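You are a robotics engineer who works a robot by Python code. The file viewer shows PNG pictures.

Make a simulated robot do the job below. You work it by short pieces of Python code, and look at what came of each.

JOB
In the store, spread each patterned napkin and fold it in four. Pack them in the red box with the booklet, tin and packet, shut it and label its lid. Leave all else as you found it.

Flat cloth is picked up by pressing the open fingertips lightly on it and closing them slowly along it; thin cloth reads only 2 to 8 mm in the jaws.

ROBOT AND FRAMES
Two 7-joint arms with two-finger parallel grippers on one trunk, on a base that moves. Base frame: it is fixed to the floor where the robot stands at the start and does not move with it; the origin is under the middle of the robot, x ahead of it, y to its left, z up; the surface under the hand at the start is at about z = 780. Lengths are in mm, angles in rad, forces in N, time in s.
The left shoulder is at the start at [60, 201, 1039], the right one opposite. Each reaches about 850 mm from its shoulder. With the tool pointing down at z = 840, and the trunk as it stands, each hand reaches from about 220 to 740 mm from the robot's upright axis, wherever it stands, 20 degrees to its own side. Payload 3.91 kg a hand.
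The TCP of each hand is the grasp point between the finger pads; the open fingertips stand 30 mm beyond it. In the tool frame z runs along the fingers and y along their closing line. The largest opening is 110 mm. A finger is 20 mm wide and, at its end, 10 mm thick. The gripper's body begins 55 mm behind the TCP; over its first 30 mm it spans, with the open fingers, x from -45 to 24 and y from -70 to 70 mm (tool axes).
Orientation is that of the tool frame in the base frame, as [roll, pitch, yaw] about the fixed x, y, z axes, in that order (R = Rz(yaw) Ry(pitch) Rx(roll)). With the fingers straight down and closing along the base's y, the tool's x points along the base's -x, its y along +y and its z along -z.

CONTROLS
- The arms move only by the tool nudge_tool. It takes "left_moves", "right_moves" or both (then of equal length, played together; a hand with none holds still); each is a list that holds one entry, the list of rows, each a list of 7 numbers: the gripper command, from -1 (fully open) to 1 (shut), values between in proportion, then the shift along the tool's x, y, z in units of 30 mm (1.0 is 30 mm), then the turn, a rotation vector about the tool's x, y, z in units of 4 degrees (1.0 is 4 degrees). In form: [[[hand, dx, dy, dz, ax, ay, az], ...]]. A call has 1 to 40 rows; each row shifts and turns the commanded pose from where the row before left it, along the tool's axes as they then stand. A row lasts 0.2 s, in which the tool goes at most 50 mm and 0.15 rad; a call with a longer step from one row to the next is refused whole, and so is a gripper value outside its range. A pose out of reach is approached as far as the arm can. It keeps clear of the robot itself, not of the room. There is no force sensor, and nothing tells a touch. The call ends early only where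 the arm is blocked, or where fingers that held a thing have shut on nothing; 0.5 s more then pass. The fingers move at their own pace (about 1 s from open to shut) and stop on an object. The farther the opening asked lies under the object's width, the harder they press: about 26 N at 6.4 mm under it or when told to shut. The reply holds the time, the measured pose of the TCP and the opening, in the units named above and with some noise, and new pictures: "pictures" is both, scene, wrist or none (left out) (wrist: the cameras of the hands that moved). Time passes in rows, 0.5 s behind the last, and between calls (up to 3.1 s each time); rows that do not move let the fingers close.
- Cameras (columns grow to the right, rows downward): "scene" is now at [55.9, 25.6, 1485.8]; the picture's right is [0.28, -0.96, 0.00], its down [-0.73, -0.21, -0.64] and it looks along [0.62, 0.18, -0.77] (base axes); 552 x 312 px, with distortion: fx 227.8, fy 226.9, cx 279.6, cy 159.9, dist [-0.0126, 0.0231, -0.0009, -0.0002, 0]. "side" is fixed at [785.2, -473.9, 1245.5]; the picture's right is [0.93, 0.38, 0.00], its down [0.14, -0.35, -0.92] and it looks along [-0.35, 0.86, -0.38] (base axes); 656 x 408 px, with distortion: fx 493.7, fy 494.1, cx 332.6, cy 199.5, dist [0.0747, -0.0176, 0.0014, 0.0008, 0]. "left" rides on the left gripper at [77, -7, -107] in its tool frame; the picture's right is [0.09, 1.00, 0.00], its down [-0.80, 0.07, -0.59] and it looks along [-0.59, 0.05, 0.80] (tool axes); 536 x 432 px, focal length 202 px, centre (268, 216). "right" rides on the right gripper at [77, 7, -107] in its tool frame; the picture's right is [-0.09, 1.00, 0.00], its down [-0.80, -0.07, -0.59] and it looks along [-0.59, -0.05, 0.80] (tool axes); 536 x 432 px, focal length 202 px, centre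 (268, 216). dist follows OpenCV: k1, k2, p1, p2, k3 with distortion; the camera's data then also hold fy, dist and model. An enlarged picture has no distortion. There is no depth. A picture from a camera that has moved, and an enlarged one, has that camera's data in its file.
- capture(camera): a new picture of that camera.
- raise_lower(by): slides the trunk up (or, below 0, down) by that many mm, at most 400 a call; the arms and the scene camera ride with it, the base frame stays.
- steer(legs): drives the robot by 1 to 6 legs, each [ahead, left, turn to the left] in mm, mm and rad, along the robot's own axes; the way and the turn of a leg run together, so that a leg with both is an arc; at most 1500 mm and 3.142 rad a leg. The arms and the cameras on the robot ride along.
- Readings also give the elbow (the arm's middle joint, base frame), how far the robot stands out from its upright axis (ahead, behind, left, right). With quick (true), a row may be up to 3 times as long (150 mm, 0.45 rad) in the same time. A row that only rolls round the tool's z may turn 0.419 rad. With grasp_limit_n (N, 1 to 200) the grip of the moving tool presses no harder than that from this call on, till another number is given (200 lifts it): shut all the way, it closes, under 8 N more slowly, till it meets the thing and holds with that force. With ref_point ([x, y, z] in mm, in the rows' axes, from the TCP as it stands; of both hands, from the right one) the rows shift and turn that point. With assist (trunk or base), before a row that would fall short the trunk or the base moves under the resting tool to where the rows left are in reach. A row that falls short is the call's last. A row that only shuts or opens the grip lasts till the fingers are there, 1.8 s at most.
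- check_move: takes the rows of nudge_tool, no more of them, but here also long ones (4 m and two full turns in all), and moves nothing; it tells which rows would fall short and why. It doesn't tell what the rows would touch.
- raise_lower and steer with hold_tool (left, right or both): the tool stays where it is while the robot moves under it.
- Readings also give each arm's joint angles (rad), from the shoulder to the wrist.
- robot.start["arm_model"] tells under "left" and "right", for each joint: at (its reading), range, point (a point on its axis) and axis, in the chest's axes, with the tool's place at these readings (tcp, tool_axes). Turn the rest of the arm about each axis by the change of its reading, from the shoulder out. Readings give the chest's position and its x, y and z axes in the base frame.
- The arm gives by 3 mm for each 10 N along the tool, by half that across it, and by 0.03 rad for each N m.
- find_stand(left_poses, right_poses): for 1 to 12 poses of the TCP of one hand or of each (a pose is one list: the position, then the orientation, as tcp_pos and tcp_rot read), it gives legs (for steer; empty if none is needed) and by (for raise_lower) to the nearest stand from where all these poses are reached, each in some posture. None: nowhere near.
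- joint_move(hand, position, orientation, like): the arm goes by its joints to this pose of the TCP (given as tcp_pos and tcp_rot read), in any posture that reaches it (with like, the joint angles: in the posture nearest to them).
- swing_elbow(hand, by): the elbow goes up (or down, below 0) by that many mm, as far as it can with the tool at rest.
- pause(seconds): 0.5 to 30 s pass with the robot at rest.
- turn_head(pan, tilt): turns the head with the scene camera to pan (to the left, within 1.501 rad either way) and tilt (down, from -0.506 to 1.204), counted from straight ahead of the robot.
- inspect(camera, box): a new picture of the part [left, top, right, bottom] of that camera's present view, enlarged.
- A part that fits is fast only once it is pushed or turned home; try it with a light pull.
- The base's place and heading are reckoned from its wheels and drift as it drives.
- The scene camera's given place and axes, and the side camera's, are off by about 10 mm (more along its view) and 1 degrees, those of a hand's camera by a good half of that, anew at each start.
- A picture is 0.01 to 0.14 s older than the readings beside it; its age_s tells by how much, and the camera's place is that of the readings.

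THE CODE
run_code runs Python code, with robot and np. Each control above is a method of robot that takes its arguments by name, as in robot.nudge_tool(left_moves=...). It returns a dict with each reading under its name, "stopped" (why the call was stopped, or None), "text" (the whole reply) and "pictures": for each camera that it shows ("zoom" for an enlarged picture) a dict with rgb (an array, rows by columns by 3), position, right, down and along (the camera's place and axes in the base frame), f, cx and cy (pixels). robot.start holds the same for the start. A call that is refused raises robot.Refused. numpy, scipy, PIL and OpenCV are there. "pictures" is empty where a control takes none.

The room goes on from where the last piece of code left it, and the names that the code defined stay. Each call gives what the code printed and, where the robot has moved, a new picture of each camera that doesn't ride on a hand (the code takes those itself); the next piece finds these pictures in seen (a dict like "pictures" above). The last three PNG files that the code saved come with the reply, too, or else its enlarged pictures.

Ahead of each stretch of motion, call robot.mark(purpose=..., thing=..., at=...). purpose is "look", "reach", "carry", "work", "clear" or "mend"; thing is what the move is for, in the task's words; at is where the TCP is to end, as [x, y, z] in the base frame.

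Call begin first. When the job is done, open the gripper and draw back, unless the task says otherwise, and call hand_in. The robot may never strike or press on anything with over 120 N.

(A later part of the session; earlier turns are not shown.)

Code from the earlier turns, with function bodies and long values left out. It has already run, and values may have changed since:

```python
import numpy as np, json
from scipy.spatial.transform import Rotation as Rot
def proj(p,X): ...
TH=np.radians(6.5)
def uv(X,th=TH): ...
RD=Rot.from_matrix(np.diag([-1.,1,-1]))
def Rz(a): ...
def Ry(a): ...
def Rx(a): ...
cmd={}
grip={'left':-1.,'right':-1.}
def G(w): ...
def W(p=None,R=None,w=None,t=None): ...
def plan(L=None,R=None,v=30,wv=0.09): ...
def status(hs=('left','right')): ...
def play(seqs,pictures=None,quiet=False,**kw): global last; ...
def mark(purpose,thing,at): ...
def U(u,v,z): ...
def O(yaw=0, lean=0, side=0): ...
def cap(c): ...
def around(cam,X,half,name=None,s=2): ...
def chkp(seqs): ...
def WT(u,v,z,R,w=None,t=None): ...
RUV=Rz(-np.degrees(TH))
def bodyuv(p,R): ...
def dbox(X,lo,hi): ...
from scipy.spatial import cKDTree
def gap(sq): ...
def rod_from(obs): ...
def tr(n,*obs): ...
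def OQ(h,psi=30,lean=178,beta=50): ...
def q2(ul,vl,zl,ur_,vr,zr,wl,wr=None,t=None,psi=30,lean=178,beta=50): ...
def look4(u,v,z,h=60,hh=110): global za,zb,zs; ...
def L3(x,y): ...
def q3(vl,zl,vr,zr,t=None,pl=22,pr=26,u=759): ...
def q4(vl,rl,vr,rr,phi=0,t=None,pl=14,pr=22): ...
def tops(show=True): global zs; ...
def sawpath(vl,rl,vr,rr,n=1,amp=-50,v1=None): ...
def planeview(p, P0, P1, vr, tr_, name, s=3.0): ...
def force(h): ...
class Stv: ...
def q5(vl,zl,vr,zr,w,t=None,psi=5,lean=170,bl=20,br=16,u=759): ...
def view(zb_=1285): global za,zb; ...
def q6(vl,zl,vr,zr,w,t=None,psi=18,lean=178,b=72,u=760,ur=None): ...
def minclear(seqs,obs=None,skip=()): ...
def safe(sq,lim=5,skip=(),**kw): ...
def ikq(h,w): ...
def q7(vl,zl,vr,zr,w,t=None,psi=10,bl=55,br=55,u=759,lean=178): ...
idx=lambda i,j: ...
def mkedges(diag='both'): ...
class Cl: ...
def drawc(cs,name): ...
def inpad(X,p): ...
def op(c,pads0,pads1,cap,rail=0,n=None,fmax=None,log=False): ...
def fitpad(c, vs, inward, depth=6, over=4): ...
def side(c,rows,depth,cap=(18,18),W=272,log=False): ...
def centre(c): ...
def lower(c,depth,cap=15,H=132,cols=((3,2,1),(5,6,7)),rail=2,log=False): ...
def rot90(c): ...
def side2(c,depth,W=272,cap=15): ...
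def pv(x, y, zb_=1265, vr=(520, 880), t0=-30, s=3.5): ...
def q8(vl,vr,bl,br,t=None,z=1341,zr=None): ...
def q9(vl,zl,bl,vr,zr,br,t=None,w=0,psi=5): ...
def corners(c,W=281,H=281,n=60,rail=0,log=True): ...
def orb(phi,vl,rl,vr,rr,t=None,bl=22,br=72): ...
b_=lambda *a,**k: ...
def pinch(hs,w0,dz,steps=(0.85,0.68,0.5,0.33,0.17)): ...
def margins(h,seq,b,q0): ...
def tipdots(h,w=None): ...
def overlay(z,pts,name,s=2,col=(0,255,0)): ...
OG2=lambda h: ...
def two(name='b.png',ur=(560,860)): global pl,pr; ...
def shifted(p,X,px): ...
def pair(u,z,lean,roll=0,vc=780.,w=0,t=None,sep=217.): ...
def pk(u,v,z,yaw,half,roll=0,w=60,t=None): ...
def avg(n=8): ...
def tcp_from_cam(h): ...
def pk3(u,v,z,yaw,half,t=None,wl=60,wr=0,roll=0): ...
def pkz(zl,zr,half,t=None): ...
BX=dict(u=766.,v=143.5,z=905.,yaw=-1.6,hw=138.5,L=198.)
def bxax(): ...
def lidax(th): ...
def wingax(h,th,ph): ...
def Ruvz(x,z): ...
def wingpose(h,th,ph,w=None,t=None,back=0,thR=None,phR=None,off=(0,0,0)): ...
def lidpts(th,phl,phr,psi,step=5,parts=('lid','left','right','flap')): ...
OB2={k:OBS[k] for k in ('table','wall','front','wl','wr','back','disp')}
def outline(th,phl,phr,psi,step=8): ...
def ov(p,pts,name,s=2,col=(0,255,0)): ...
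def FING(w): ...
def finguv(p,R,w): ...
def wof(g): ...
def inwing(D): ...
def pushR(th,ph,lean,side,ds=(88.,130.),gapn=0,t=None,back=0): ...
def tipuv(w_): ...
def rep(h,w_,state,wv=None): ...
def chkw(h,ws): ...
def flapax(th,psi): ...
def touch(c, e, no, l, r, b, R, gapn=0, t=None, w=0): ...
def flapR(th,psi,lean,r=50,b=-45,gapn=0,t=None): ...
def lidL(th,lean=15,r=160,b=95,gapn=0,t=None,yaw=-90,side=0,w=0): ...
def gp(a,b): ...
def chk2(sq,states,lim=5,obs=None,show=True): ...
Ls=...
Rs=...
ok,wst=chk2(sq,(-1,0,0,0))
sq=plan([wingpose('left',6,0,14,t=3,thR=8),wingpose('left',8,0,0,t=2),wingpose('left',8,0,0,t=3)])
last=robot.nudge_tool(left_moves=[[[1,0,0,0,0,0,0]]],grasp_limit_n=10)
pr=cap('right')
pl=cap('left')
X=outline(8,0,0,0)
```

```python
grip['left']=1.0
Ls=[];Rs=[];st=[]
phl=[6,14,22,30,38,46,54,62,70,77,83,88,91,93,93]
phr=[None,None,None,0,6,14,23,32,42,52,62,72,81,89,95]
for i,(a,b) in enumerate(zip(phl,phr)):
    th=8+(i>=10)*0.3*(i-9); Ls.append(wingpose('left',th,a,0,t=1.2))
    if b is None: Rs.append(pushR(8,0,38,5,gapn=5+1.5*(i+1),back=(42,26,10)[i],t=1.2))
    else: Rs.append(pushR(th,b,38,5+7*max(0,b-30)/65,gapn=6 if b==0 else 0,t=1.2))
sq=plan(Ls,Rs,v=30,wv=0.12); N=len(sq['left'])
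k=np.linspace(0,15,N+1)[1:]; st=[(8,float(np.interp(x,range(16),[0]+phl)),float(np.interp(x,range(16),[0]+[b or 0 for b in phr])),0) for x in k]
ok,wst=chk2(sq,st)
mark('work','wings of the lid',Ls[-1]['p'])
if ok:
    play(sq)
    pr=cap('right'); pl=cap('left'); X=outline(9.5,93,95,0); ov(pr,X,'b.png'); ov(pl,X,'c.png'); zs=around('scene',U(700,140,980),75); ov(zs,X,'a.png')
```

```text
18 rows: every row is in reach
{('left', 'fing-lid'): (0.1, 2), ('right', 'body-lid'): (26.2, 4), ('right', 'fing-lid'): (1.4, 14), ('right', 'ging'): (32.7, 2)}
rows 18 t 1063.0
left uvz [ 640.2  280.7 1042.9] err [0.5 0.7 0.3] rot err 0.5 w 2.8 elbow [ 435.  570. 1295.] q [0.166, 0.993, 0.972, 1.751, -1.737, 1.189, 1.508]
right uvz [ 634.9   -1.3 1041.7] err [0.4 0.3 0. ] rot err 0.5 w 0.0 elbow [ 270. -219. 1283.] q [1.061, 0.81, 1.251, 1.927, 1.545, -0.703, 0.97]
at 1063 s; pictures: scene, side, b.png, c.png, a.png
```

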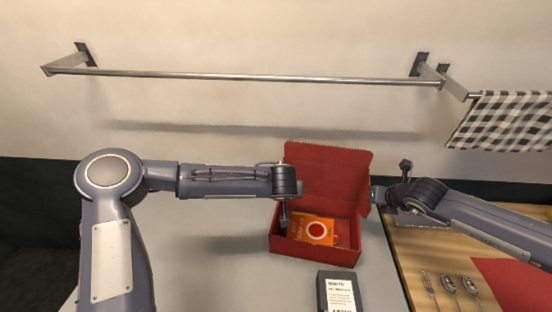

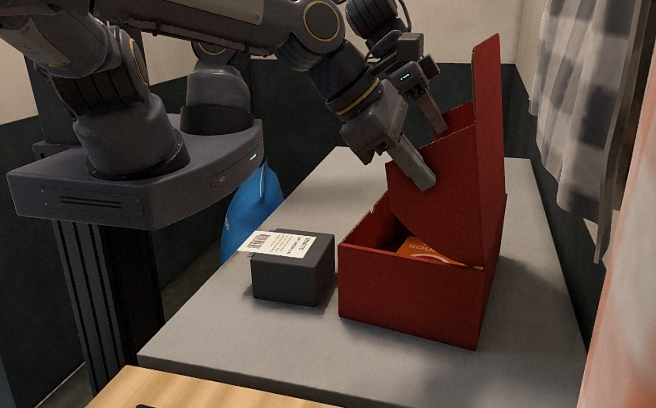

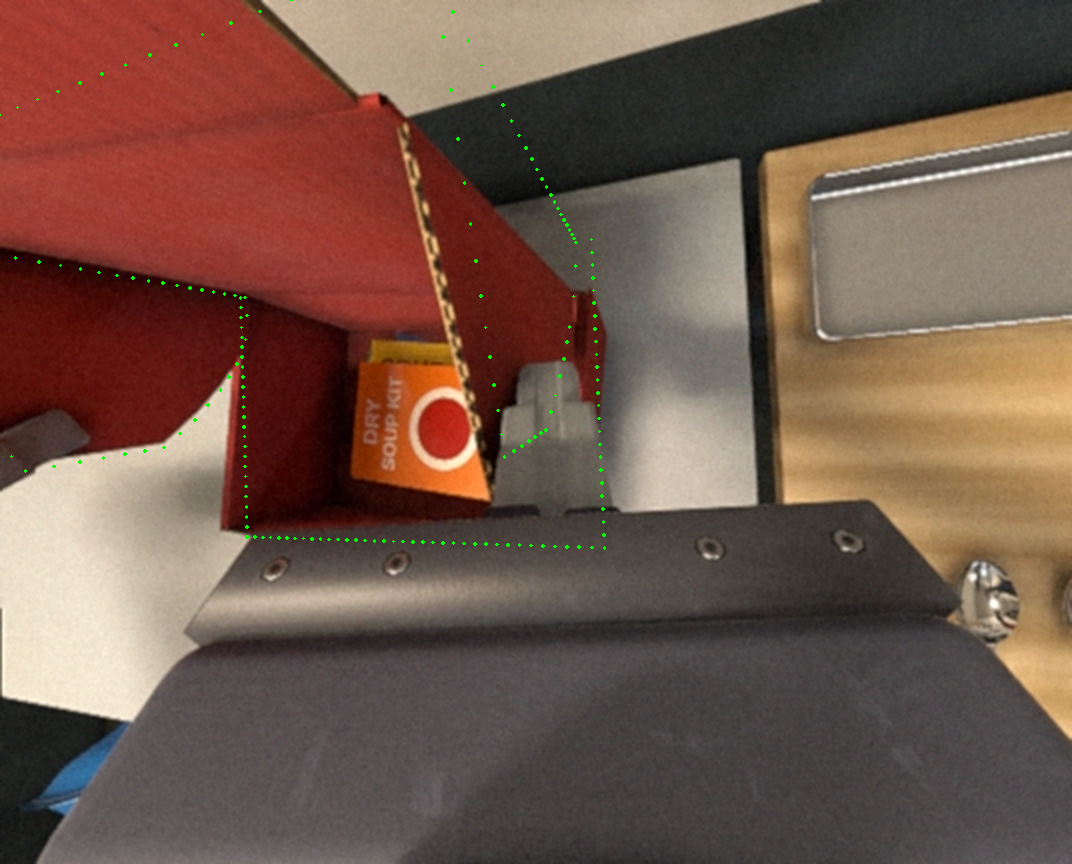

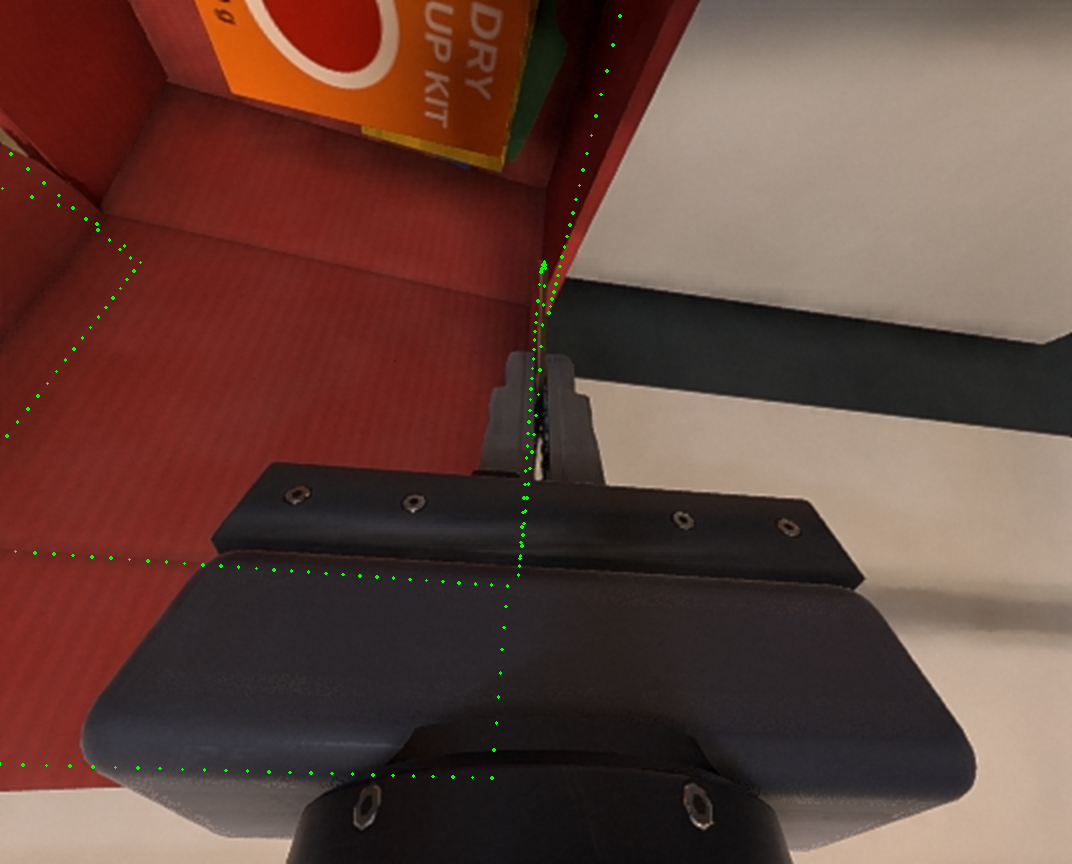

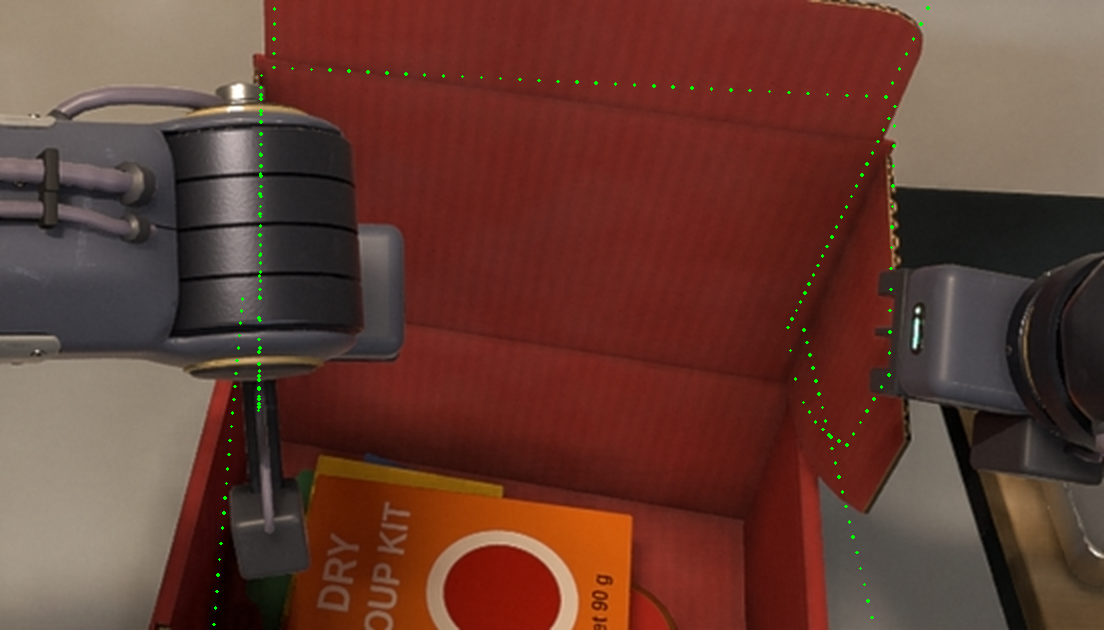

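```python
from scipy.optimize import least_squares
def feat(name,th,phl,phr,psi):
    o,f,l,up=bxax(); o,s,n,l=lidax(th); sg=1 if name.endswith('L') else -1; h='left' if sg>0 else 'right'; k=name[:-1]
    if k=='front': return o+199.5*f+sg*148*l
    if k=='frontbot': return o+199.5*f+sg*148*l-125*up
    if k=='back': return o-1.5*f+sg*148*l
    if k=='backbot': return o-1.5*f+sg*148*l-125*up
    if k=='hinge': return o+1.5*f+sg*140*l
    if k=='crease': return o+BX['L']*s+sg*133*l
    c,d,s=wingax(h,th,phl if sg>0 else phr)
    if k=='wtop': return c+110.5*d+151*s
    if k=='wlow': return c+110.5*d+88*s
    if k=='wroot': return c+192*s
def fitbox(obs,x0,free=(0,1,2,3,4,5)):
    keep=dict(BX); x0=np.array(x0,float)
    def res(y):
        x=x0.copy(); x[list(free)]=y; BX.update(u=x[0],v=x[1],yaw=x[2]); r=[]
        for p,nm,px,py in obs:
            X=U(*feat(nm,x[3],x[4],x[5],0)); q=proj(p,X)[0]; dist=np.linalg.norm(X-np.array(p['position']))
            r+=list((q-np.array([(px+.5)/2-.5,(py+.5)/2-.5]))*dist/p['f'])
        return np.array(r)
    s=least_squares(res,x0[list(free)],loss='soft_l1',f_scale=2); r=res(s.x); x=x0.copy(); x[list(free)]=s.x; BX.update(keep)
    print('u v yaw th phl phr',x.round(1)); print([(o[1],np.round(np.linalg.norm(e),1)) for o,e in zip(obs,r.reshape(-1,2))]); return x
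obs=[(pr,'frontL',222,528),(pr,'hingeL',245,298),(pr,'creaseR',360,103),(pr,'wlowL',165,442),(pl,'hingeR',103,210),(pl,'hingeL',532,305),(zs,'hingeR',790,382),(zs,'creaseR',885,140),(zs,'wlowR',866,513),(zs,'wtopR',908,440),(zs,'creaseL',266,60)]
x=fitbox(obs,[750,145,-8,9.5,100,85])
BX.update(u=x[0],v=x[1],yaw=x[2]); X=outline(x[3],x[4],x[5],0); ov(pr,X,'b.png'); ov(pl,X,'c.png'); zs2=around('scene',U(640,140,940),85); ov(zs2,X,'a.png')
```

```text
u v yaw th phl phr [750.  146.6  -9.    8.6 104.8  84.1]
[('frontL', np.float64(2.4)), ('hingeL', np.float64(1.1)), ('creaseR', np.float64(3.5)), ('wlowL', np.float64(0.6)), ('hingeR', np.float64(6.9)), ('hingeL', np.float64(7.9)), ('hingeR', np.float64(2.1)), ('creaseR', np.float64(1.4)), ('wlowR', np.float64(3.7)), ('wtopR', np.float64(2.4)), ('creaseL', np.float64(1.9))]
at 1063 s; pictures: b.png, c.png, a.png
```

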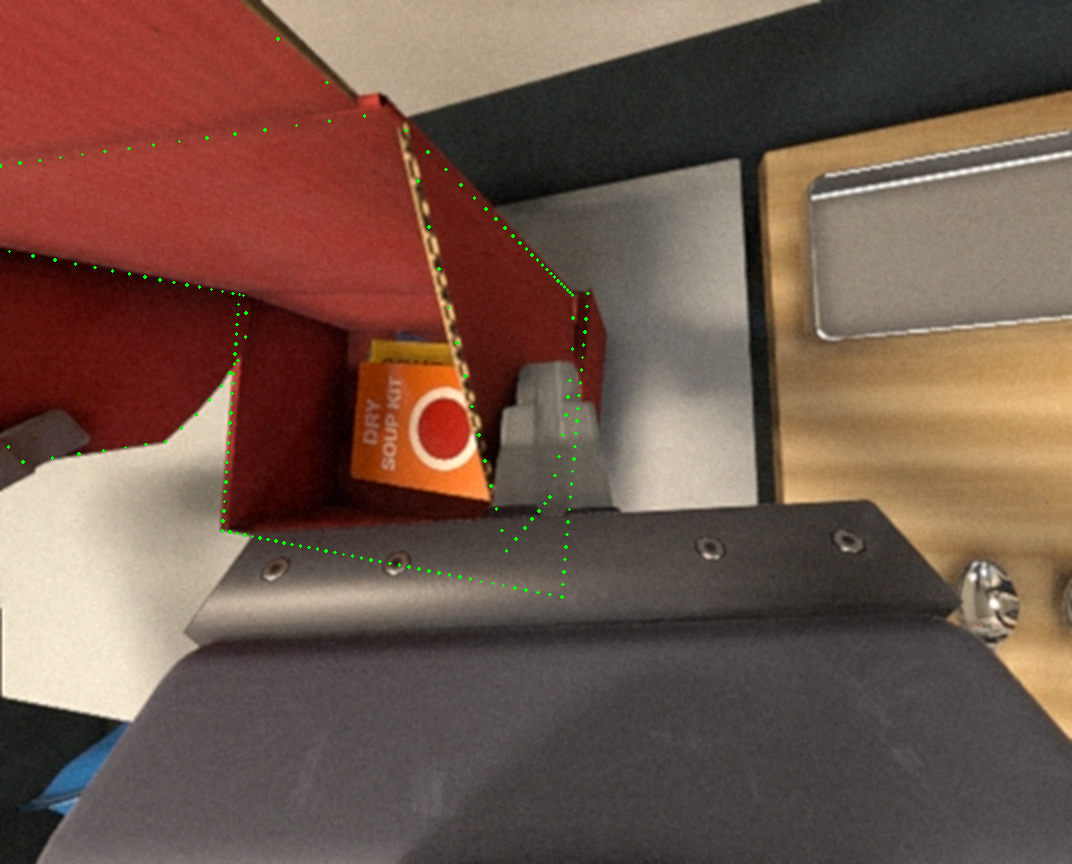

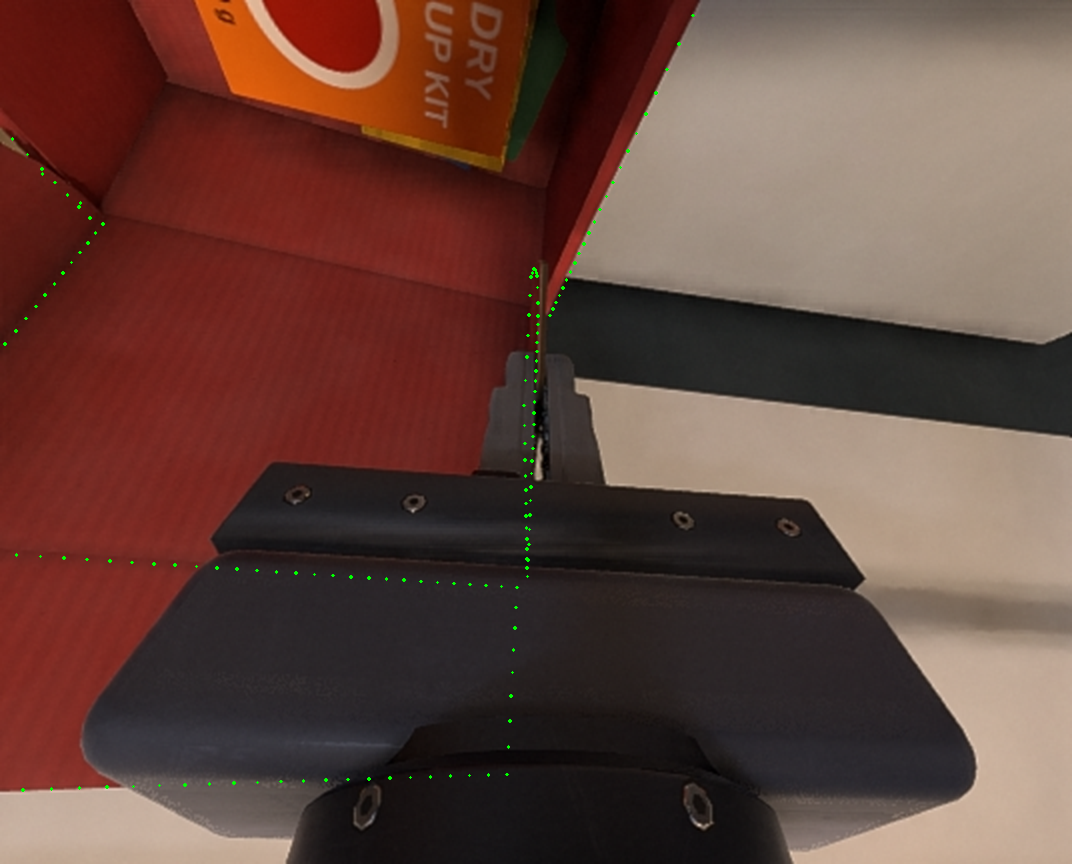

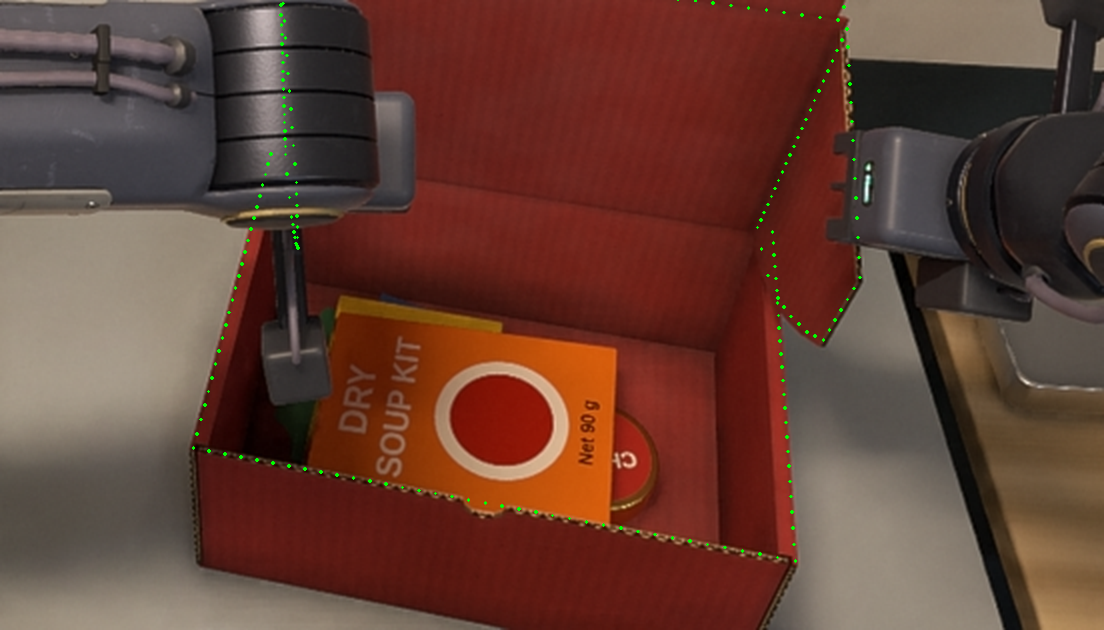

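```python
BX.update(u=750.,v=146.6,yaw=-9.0,z=903.5,L=199.5)
def boxobs(m=0):
    o,f,l,up=bxax(); X=[]
    for zz in np.r_[np.arange(785,895,10.),898,902,905.5]:
        X+=[o+a*f+b*l+(zz-o[2])*up for a in (196.5,199.5,1.5,-1.5) for b in np.arange(-148,149,4.)]
        X+=[o+a*f+b*l+(zz-o[2])*up for b in (-148,-144,-140.5,140.5,144,148) for a in np.arange(-1.5,200,4.)]
    return cKDTree(np.array(X))
OB3={k:OB2[k] for k in OB2 if k not in ('front','wl','wr','back')}
def chk3(sq,states,lim=5,blim=3):
    ok,w=chk2(sq,states,lim,OB3); T=boxobs(); m={h:min((round(float(T.query(np.r_[bodyuv(p,R),finguv(p,R,wof(g))])[0].min()),1),i) for i,(p,R,g) in enumerate(s_)) for h,s_ in sq.items()}
    print('box walls',m, 'gap',gap(sq).min() if len(sq)==2 else ''); return ok and min(v[0] for v in m.values())>=blim
def inw(h,th,ph,P):
    c,d,s=wingax(h,th,ph); D=P-c; return np.array([D@d,D@s,D@np.cross(d,s)]).round(1)
tl=uv(cmd['left'][0]+cmd['left'][1].apply([0,0,30.])); trr=uv(cmd['right'][0]+cmd['right'][1].apply([0,0,30.]))
print(inw('left',8.6,102.6,tl), inw('right',8.6,84,trr), tipuv(pushR(8.6,84,38,12,ds=inw('right',8.6,84,trr)[:2])),trr)
def Rw_(h,th,ph):
    c,d,s=wingax(h,th,ph); return c,np.array([d,s,np.cross(d,s)]).T
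L0=(uv(cmd['left'][0]),RUV*cmd['left'][1],Rw_('left',8.6,102.6))
def holdL(th,ph,w=0,t=None,back=0,off=(0,0,0)):
    p0,R0,(c0,A0)=L0; c,A=Rw_('left',th,ph); M=A@A0.T; R=RUV.inv()*Rot.from_matrix(M)*R0
    return W(U(*(c+M@(p0-c0)+np.array(off)))-back*R.apply([0,0,1.]),R,w,t)
dsR=tuple(inw('right',8.6,84,trr)[:2])
path=[(8.6,102.6,90,38),(9,102,96,38),(13,101,98,39),(18,100,98,41),(23,98,98,44),(28,96,97,47),(33,94,96,50),(38,92.5,95,54),(42,92,94,57)]
Ls=[holdL(a,b,t=1.3) for a,b,c,ln in path]; Rs=[pushR(a,c,ln,12,ds=dsR,t=1.3) for a,b,c,ln in path]
sq=plan(Ls,Rs,v=30,wv=0.12); N=len(sq['left']); P_=np.array([(8.6,102.6,84,38)]+path)
st=[tuple(float(np.interp(x,range(len(P_)),P_[:,j])) for j in range(3))+(0,) for x in np.linspace(0,len(path),N+1)[1:]]
print(chk3(sq,st)); print([tipuv(w_).round() for w_ in Ls][-1],[tipuv(w_).round() for w_ in Rs])
```

```text
[ 97.  130.    0.1] [ 56.9 124.7 -12.3] [ 653.     2.2 1018.5] [ 653.     3.3 1018.6]
12 rows: every row is in reach
{('left', 'fing-lid'): (0.0, 5), ('right', 'body-lid'): (19.2, 6), ('right', 'fing-lid'): (1.6, 1)}
box walls {'left': (20.6, 11), 'right': (42.4, 11)} gap 137.0
True
[614. 305. 935.] [array([ 653.,   10., 1018.]), array([ 652.,   16., 1018.]), array([ 644.,   19., 1012.]), array([ 635.,   20., 1004.]), array([627.,  22., 996.]), array([619.,  22., 986.]), array([613.,  23., 977.]), array([607.,  23., 966.]), array([603.,  22., 958.])]
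at 1063 s; pictures: scene, side
```

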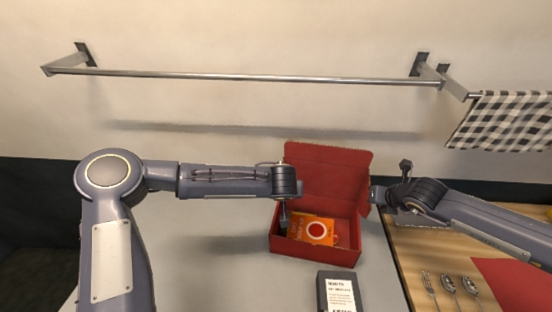

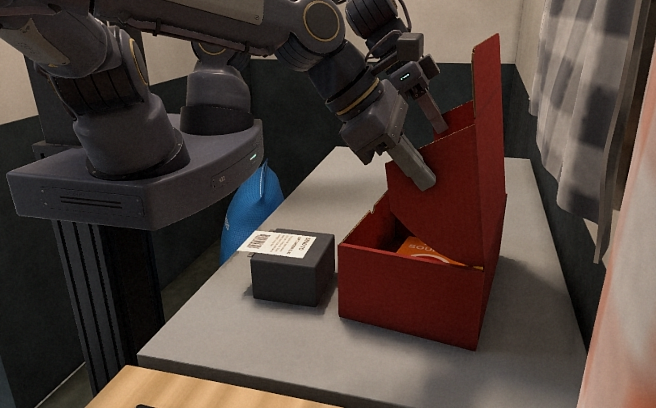

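```python
def runpath(path,cur,**kw):
    Ls=[holdL(a,b,t=1.3) for a,b,c,ln in path]; Rs=[pushR(a,c,ln,12,ds=dsR,t=1.3) for a,b,c,ln in path]
    sq=plan(Ls,Rs,v=30,wv=0.12); N=len(sq['left']); P_=np.array([cur]+path)
    st=[tuple(float(np.interp(x,range(len(P_)),P_[:,j])) for j in range(3))+(0,) for x in np.linspace(0,len(path),N+1)[1:]]
    assert chk3(sq,st); mark('work','lid of the red box',Ls[-1]['p']); return play(sq,**kw)
def look3(*st,half=85):
    global pr,pl,zs
    pr=cap('right'); pl=cap('left'); X=outline(*st); ov(pr,X,'b.png'); ov(pl,X,'c.png'); zs=around('scene',U(640,150,960),half); ov(zs,X,'a.png')
runpath([(8.8,102.6,91,38),(10.5,102,97,38),(15,101,98,40)],(8.6,102.6,84,38)); look3(15,101,98,0)
```

```text
4 rows: every row is in reach
{('left', 'fing-lid'): (0.1, 0), ('right', 'body-lid'): (23.4, 3), ('right', 'fing-lid'): (1.5, 1)}
box walls {'left': (92.9, 3), 'right': (95.2, 3)} gap 137.0
rows 4 t 1064.3
left uvz [ 625.3  286.2 1027.6] err [0.2 0.7 0.5] rot err 0.4 w 2.8 elbow [ 434.  580. 1292.] q [0.199, 0.997, 0.942, 1.904, -1.958, 1.164, 1.696]
right uvz [ 621.1   14.7 1031.6] err [-0.1 -0.2  0.2] rot err 0.3 w 0.0 elbow [ 270. -219. 1285.] q [1.061, 0.808, 1.225, 2.021, 1.365, -0.665, 1.173]
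at 1064 s; pictures: scene, side, b.png, c.png, a.png
```

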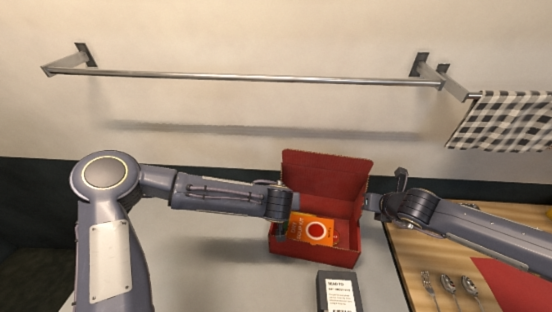

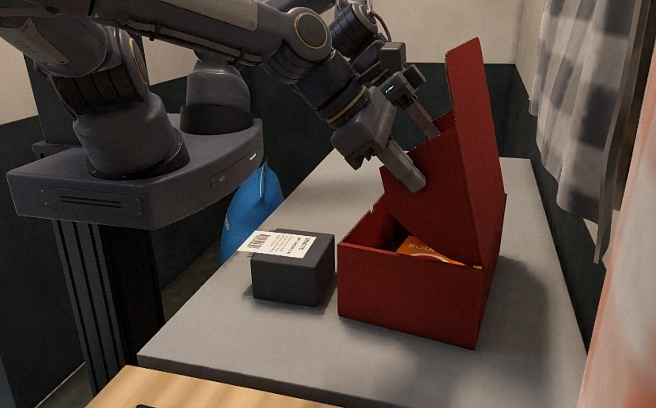

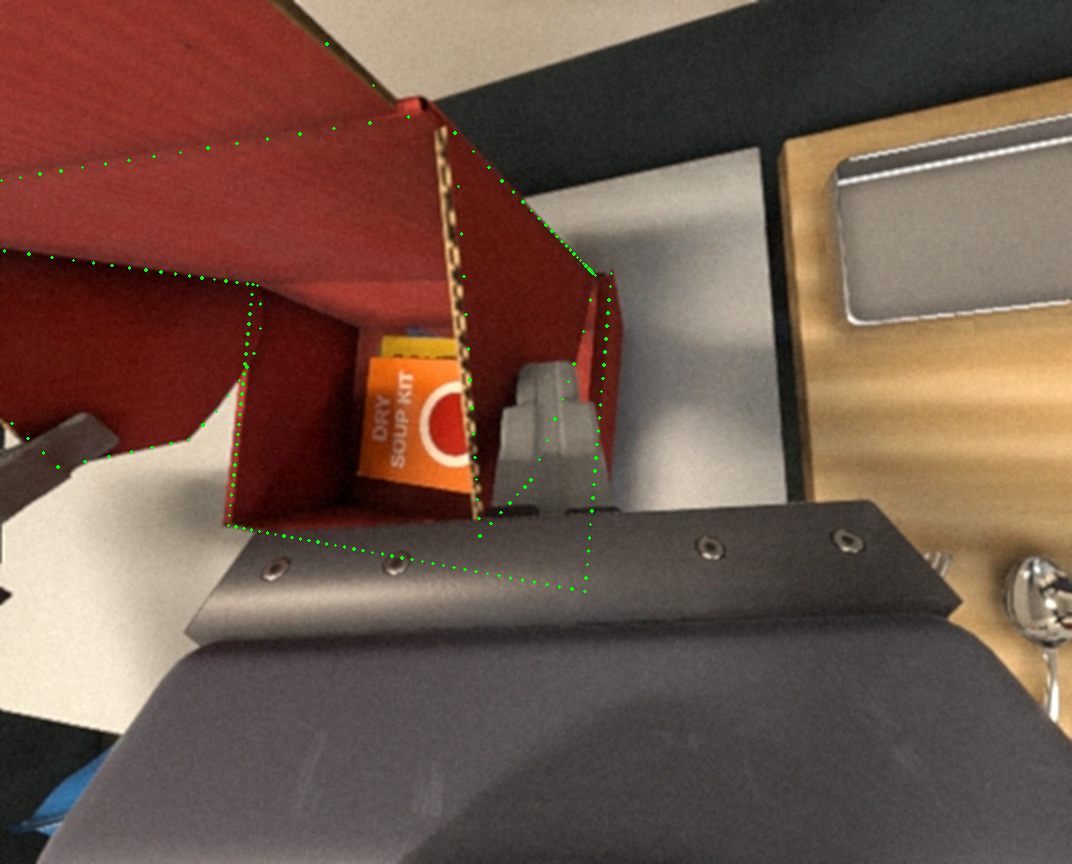

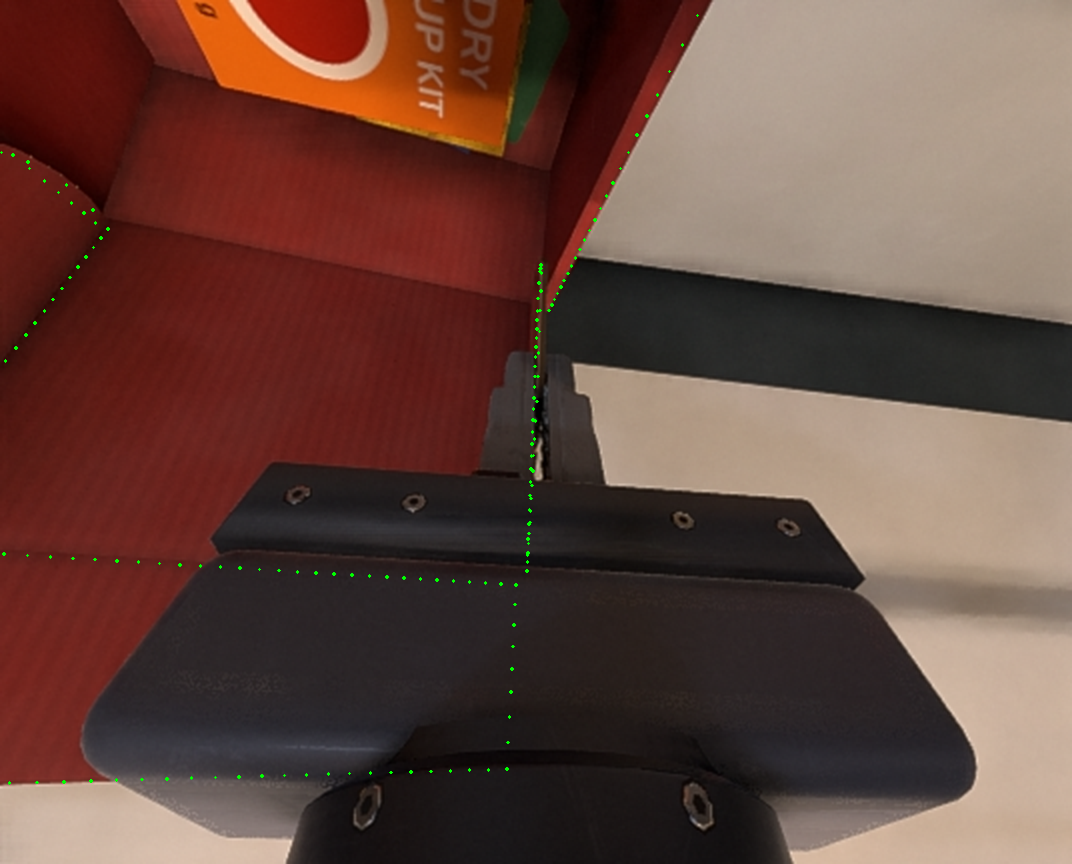

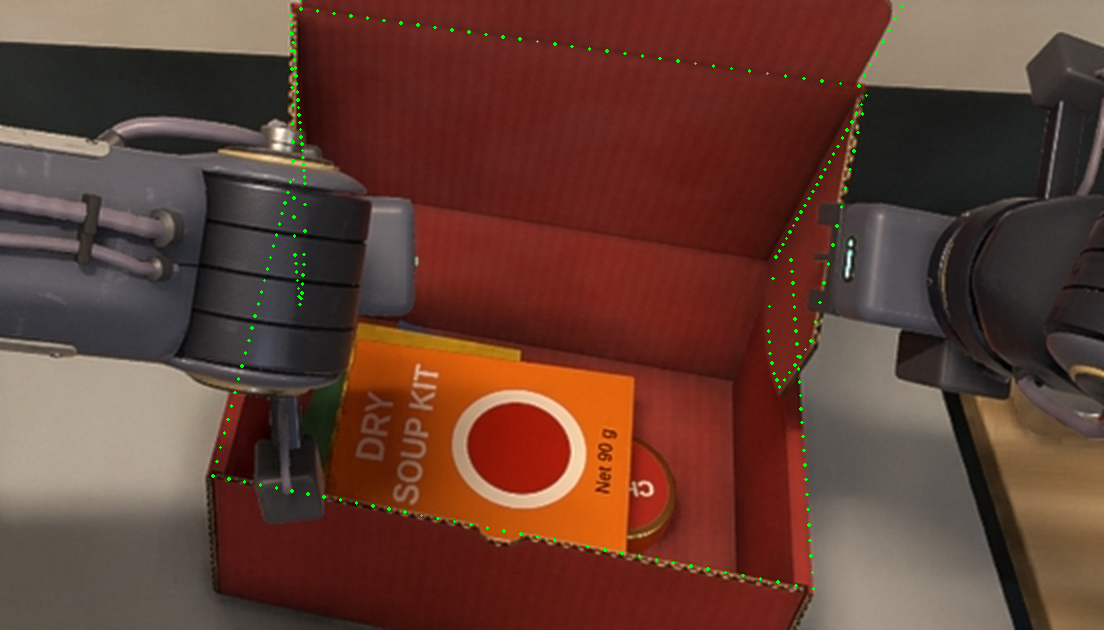

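```python
runpath([(20,99.5,98,42),(25,97.5,97.5,45),(30,95.5,97,48),(35,93.5,96,52),(39.5,92,95,55),(43,91.5,94,57)],(15,101,98,40)); look3(43,91.5,94,0)
```

```text
8 rows: every row is in reach
{('left', 'fing-lid'): (0.1, 1), ('right', 'body-lid'): (19.1, 1), ('right', 'fing-lid'): (1.6, 7)}
box walls {'left': (17.7, 7), 'right': (40.2, 7)} gap 142.0
rows 8 t 1066.4
left uvz [585.3 310.9 941.9] err [-0.7  1.  -1.3] rot err 0.3 w 2.8 elbow [ 444.  432. 1311.] q [-0.298, 1.107, 0.005, 2.199, -2.854, 1.335, 2.787]
right uvz [576.5  19.2 971.7] err [0.  0.2 0.3] rot err 0.2 w 0.0 elbow [ 244. -262. 1154.] q [1.267, 1.189, 1.194, 2.307, 0.384, -0.871, 1.648]
at 1067 s; pictures: scene, side, b.png, c.png, a.png
```

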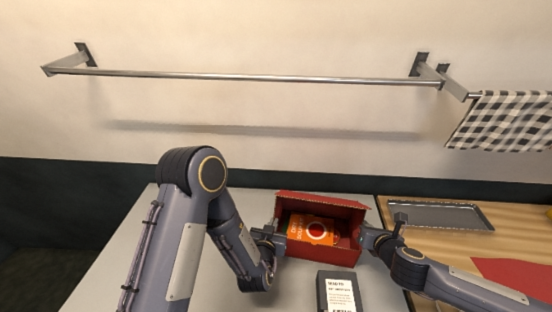

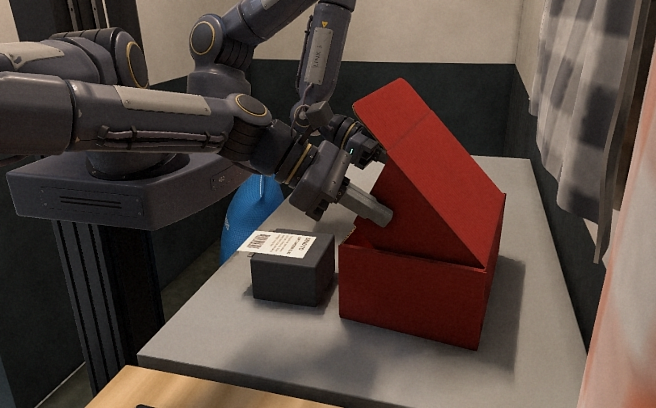

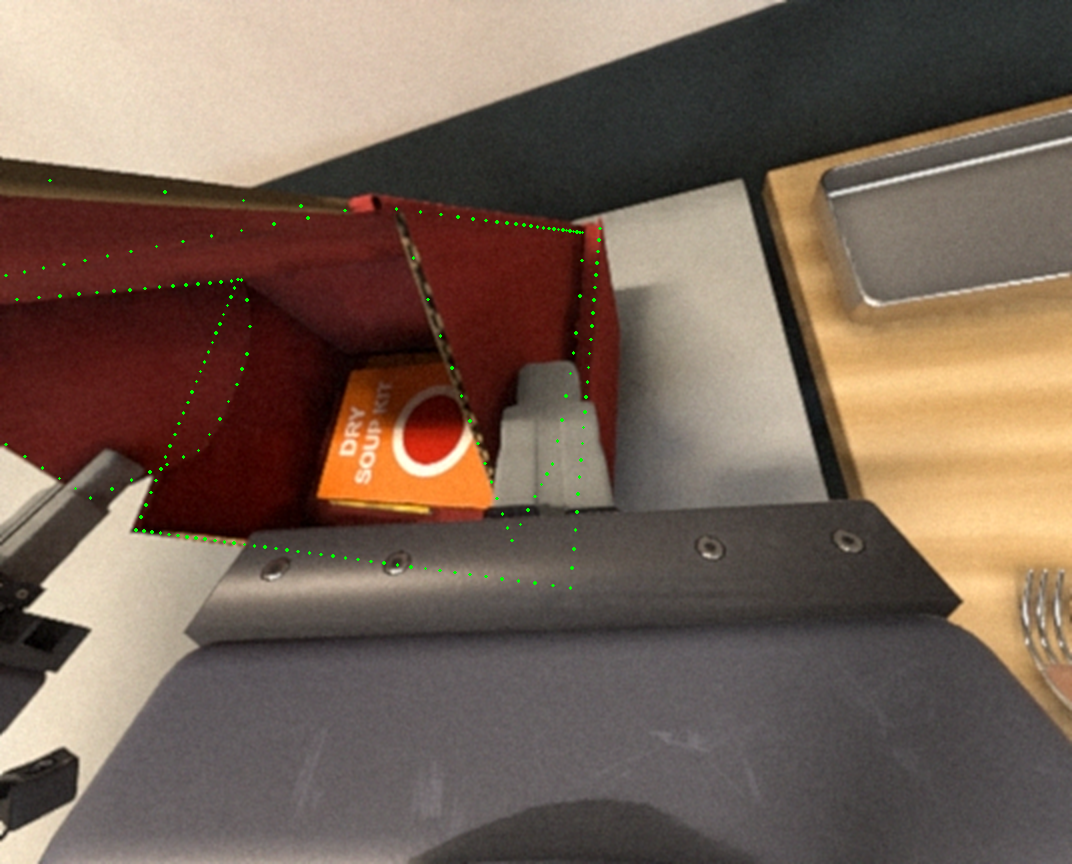

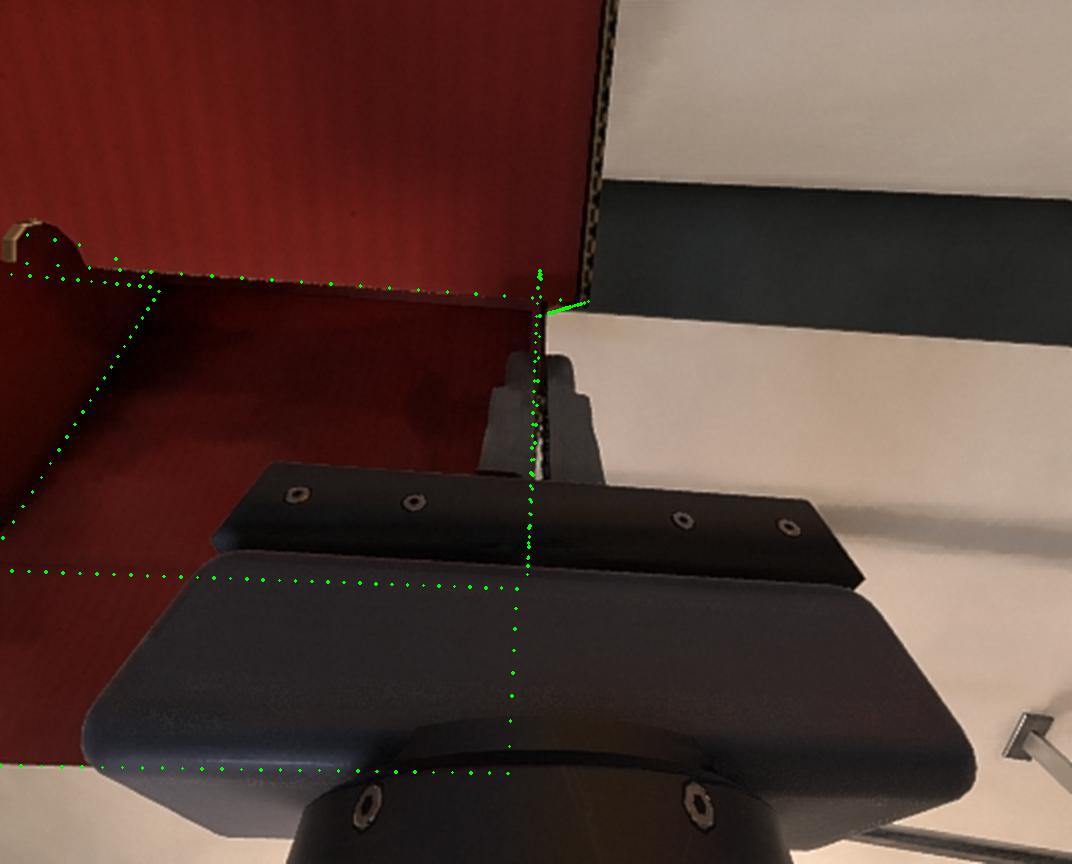

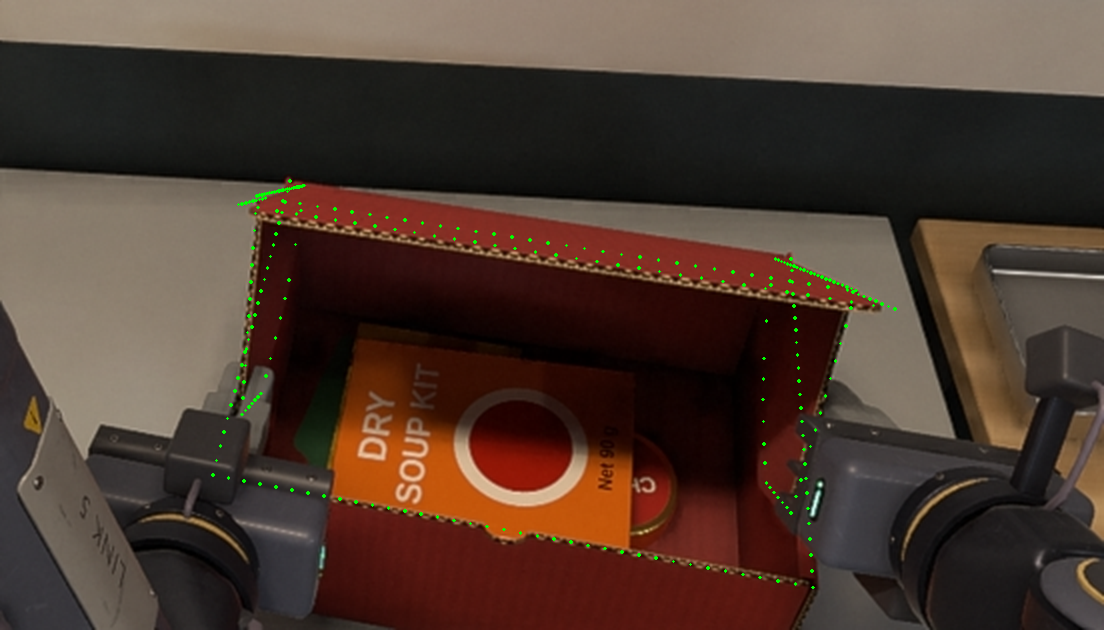

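```python
def OB(yaw=0,lean=0,side=0): return Rz(np.degrees(TH)+BX['yaw'])*Rx(side)*Ry(-lean)*Rz(yaw)*RD
def wedge(th,psi,lean,w,b=0,gapn=0,t=None,ro=68.):
    c,e,no,l=flapax(th,psi); o,f,l,up=bxax(); R=OB(-270,lean,0); a=np.radians(lean); y=np.cos(a)*f-np.sin(a)*up   # toward the near finger
    if th+psi<90+lean: P=c+ro*e+(1.5+gapn)*no-(w/2+10)*y
    else: P=c+(ro-10)*e+(1.5+gapn)*no-(w/2)*y
    return WT(*(P+b*l),R,w,t)
TR=[WT(595,-15,965,OB(-178,55,12),0),WT(590,-55,1010,OB(-198,42,8),15),WT(595,-50,1085,OB(-235,25,3),55),WT(605,40,1135,OB(-262,13,0),90),wedge(43,0,10,90,gapn=18,b=-15),wedge(43,0,10,90,gapn=3,t=1.5)]
sq=plan(R=TR,v=32,wv=0.12); print(chk3(sq,(43,91.5,92,0)))
FO=[wedge(43,a,10,90) for a in (0,15,30,45,57,75,90,102,114)]+[wedge(43,114,10,66)]+[wedge(t_,114,t_-33,66) for t_ in (52,62,72)]
S_=[(43,91.5,91,a) for a in (0,15,30,45,57,75,90,102,114,114)]+[(t_,91,91,114) for t_ in (52,62,72)]
Lnow=W(*cmd['left'],3); T=boxobs()
for w_,st in zip(FO,S_):
    F=finguv(w_['p'],w_['R'],w_['w']); n2=len(F)//2
    print(st,tipuv(w_).round(),'flap',[round(cKDTree(lidpts(*st,parts=('flap',))).query(x)[0].min(),1) for x in (F[:n2],F[n2:])],'lid',[round(cKDTree(lidpts(*st,parts=('lid',))).query(x)[0].min(),1) for x in (F[:n2],F[n2:])],'box',round(T.query(F)[0].min(),1),'to left',gp(w_,Lnow),'flap-left',round(cKDTree(lidpts(*st,parts=('flap',))).query(np.r_[bodyuv(*cmd['left']),finguv(*cmd['left'],3)])[0].min()))
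chkw('right',TR+FO)
```

```text
20 rows: every row is in reach
{('right', 'body-lid'): (25.9, 1), ('right', 'fing-lid'): (5.0, 19)}
box walls {'right': (54.6, 0)} gap 
True
(43, 91.5, 91, 0) [ 624.  166. 1110.] flap [np.float64(85.4), np.float64(2.7)] lid [np.float64(87.3), np.float64(67.8)] box 195.3 to left 138 flap-left 96
(43, 91.5, 91, 15) [ 613.  168. 1096.] flap [np.float64(68.7), np.float64(2.7)] lid [np.float64(69.6), np.float64(65.6)] box 181.3 to left 122 flap-left 85
(43, 91.5, 91, 30) [ 605.  170. 1080.] flap [np.float64(51.4), np.float64(2.7)] lid [np.float64(52.1), np.float64(63.5)] box 165.2 to left 107 flap-left 67
(43, 91.5, 91, 45) [ 602.  170. 1063.] flap [np.float64(37.2), np.float64(2.7)] lid [np.float64(36.9), np.float64(61.8)] box 147.9 to left 92 flap-left 47
(43, 91.5, 91, 57) [ 603.  170. 1049.] flap [np.float64(32.1), np.float64(2.2)] lid [np.float64(27.7), np.float64(60.7)] box 133.6 to left 82 flap-left 33
(43, 91.5, 91, 75) [ 608.  169. 1031.] flap [np.float64(34.4), np.float64(2.7)] lid [np.float64(19.9), np.float64(58.1)] box 116.3 to left 74 flap-left 23
(43, 91.5, 91, 90) [ 616.  168. 1019.] flap [np.float64(40.6), np.float64(2.7)] lid [np.float64(17.6), np.float64(51.9)] box 104.0 to left 73 flap-left 36
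(43, 91.5, 91, 102) [ 625.  166. 1011.] flap [np.float64(48.0), np.float64(2.7)] lid [np.float64(18.4), np.float64(44.6)] box 96.9 to left 76 flap-left 32
(43, 91.5, 91, 114) [ 636.  165. 1004.] flap [np.float64(57.2), np.float64(2.7)] lid [np.float64(22.0), np.float64(35.4)] box 93.2 to left 81 flap-left 30
(43, 91.5, 91, 114) [ 624.  167. 1002.] flap [np.float64(33.2), np.float64(2.7)] lid [np.float64(2.2), np.float64(35.4)] box 93.2 to left 81 flap-left 30
(52, 91, 91, 114) [610. 169. 981.] flap [np.float64(33.2), np.float64(2.7)] lid [np.float64(2.2), np.float64(35.4)] box 63.3 to left 64 flap-left 2
(62, 91, 91, 114) [599. 171. 955.] flap [np.float64(33.2), np.float64(2.7)] lid [np.float64(2.2), np.float64(35.4)] box 29.8 to left 40 flap-left 1
(72, 91, 91, 114) [592. 172. 928.] flap [np.float64(33.2), np.float64(2.7)] lid [np.float64(2.2), np.float64(35.4)] box 2.0 to left 20 flap-left 1
right every row is in reach
at 1067 s; pictures: scene, side
```

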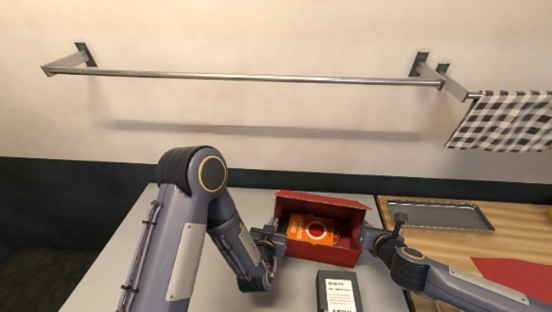

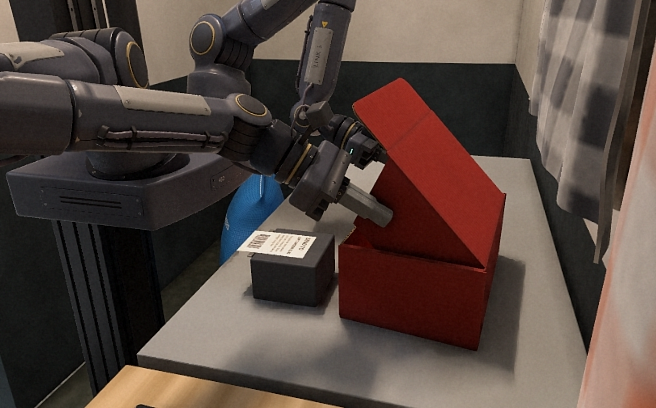

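```python
TR=TR[:4]+[wedge(43,0,10,90,gapn=18,b=-5),wedge(43,0,10,90,gapn=3,b=10,t=1.5)]
sq=plan(R=TR,v=32,wv=0.12); assert chk3(sq,(43,91.5,92,0)); mark('reach','tuck flap of the lid',TR[-1]['p']); play(sq,grasp_limit_n=12)
FO=[wedge(43,a,10,90,b=10,t=1.2) for a in (5,14,23,32,40)]
mark('work','tuck flap of the lid',FO[-1]['p']); play(plan(R=FO)); status(['left']); look3(43,91.5,90,40)
```

```text
20 rows: every row is in reach
{('right', 'body-lid'): (25.5, 1), ('right', 'fing-lid'): (4.9, 19)}
box walls {'right': (55.0, 0)} gap 
rows 20 t 1070.9
right uvz [ 622.4  178.2 1141.2] err [-0.6  1.3 -0.1] rot err 0.3 w 89.9 elbow [ 401.  -67. 1328.] q [0.215, 0.855, 1.115, 1.417, 2.005, -1.548, 2.663]
rows 6 t 1072.5
right uvz [ 598.7  181.9 1100. ] err [-0.3  1.3  1.7] rot err 0.3 w 89.6 elbow [ 401.  -79. 1319.] q [0.269, 0.867, 1.11, 1.576, 1.979, -1.457, 2.765]
left uvz [585.7 310.9 941.8] err [-0.3  0.9 -1.4] rot err 0.2 w 2.8 elbow [ 445.  431. 1309.] q [-0.298, 1.11, 0.005, 2.199, -2.855, 1.347, 2.789]
at 1073 s; pictures: scene, side, b.png, c.png, a.png
```

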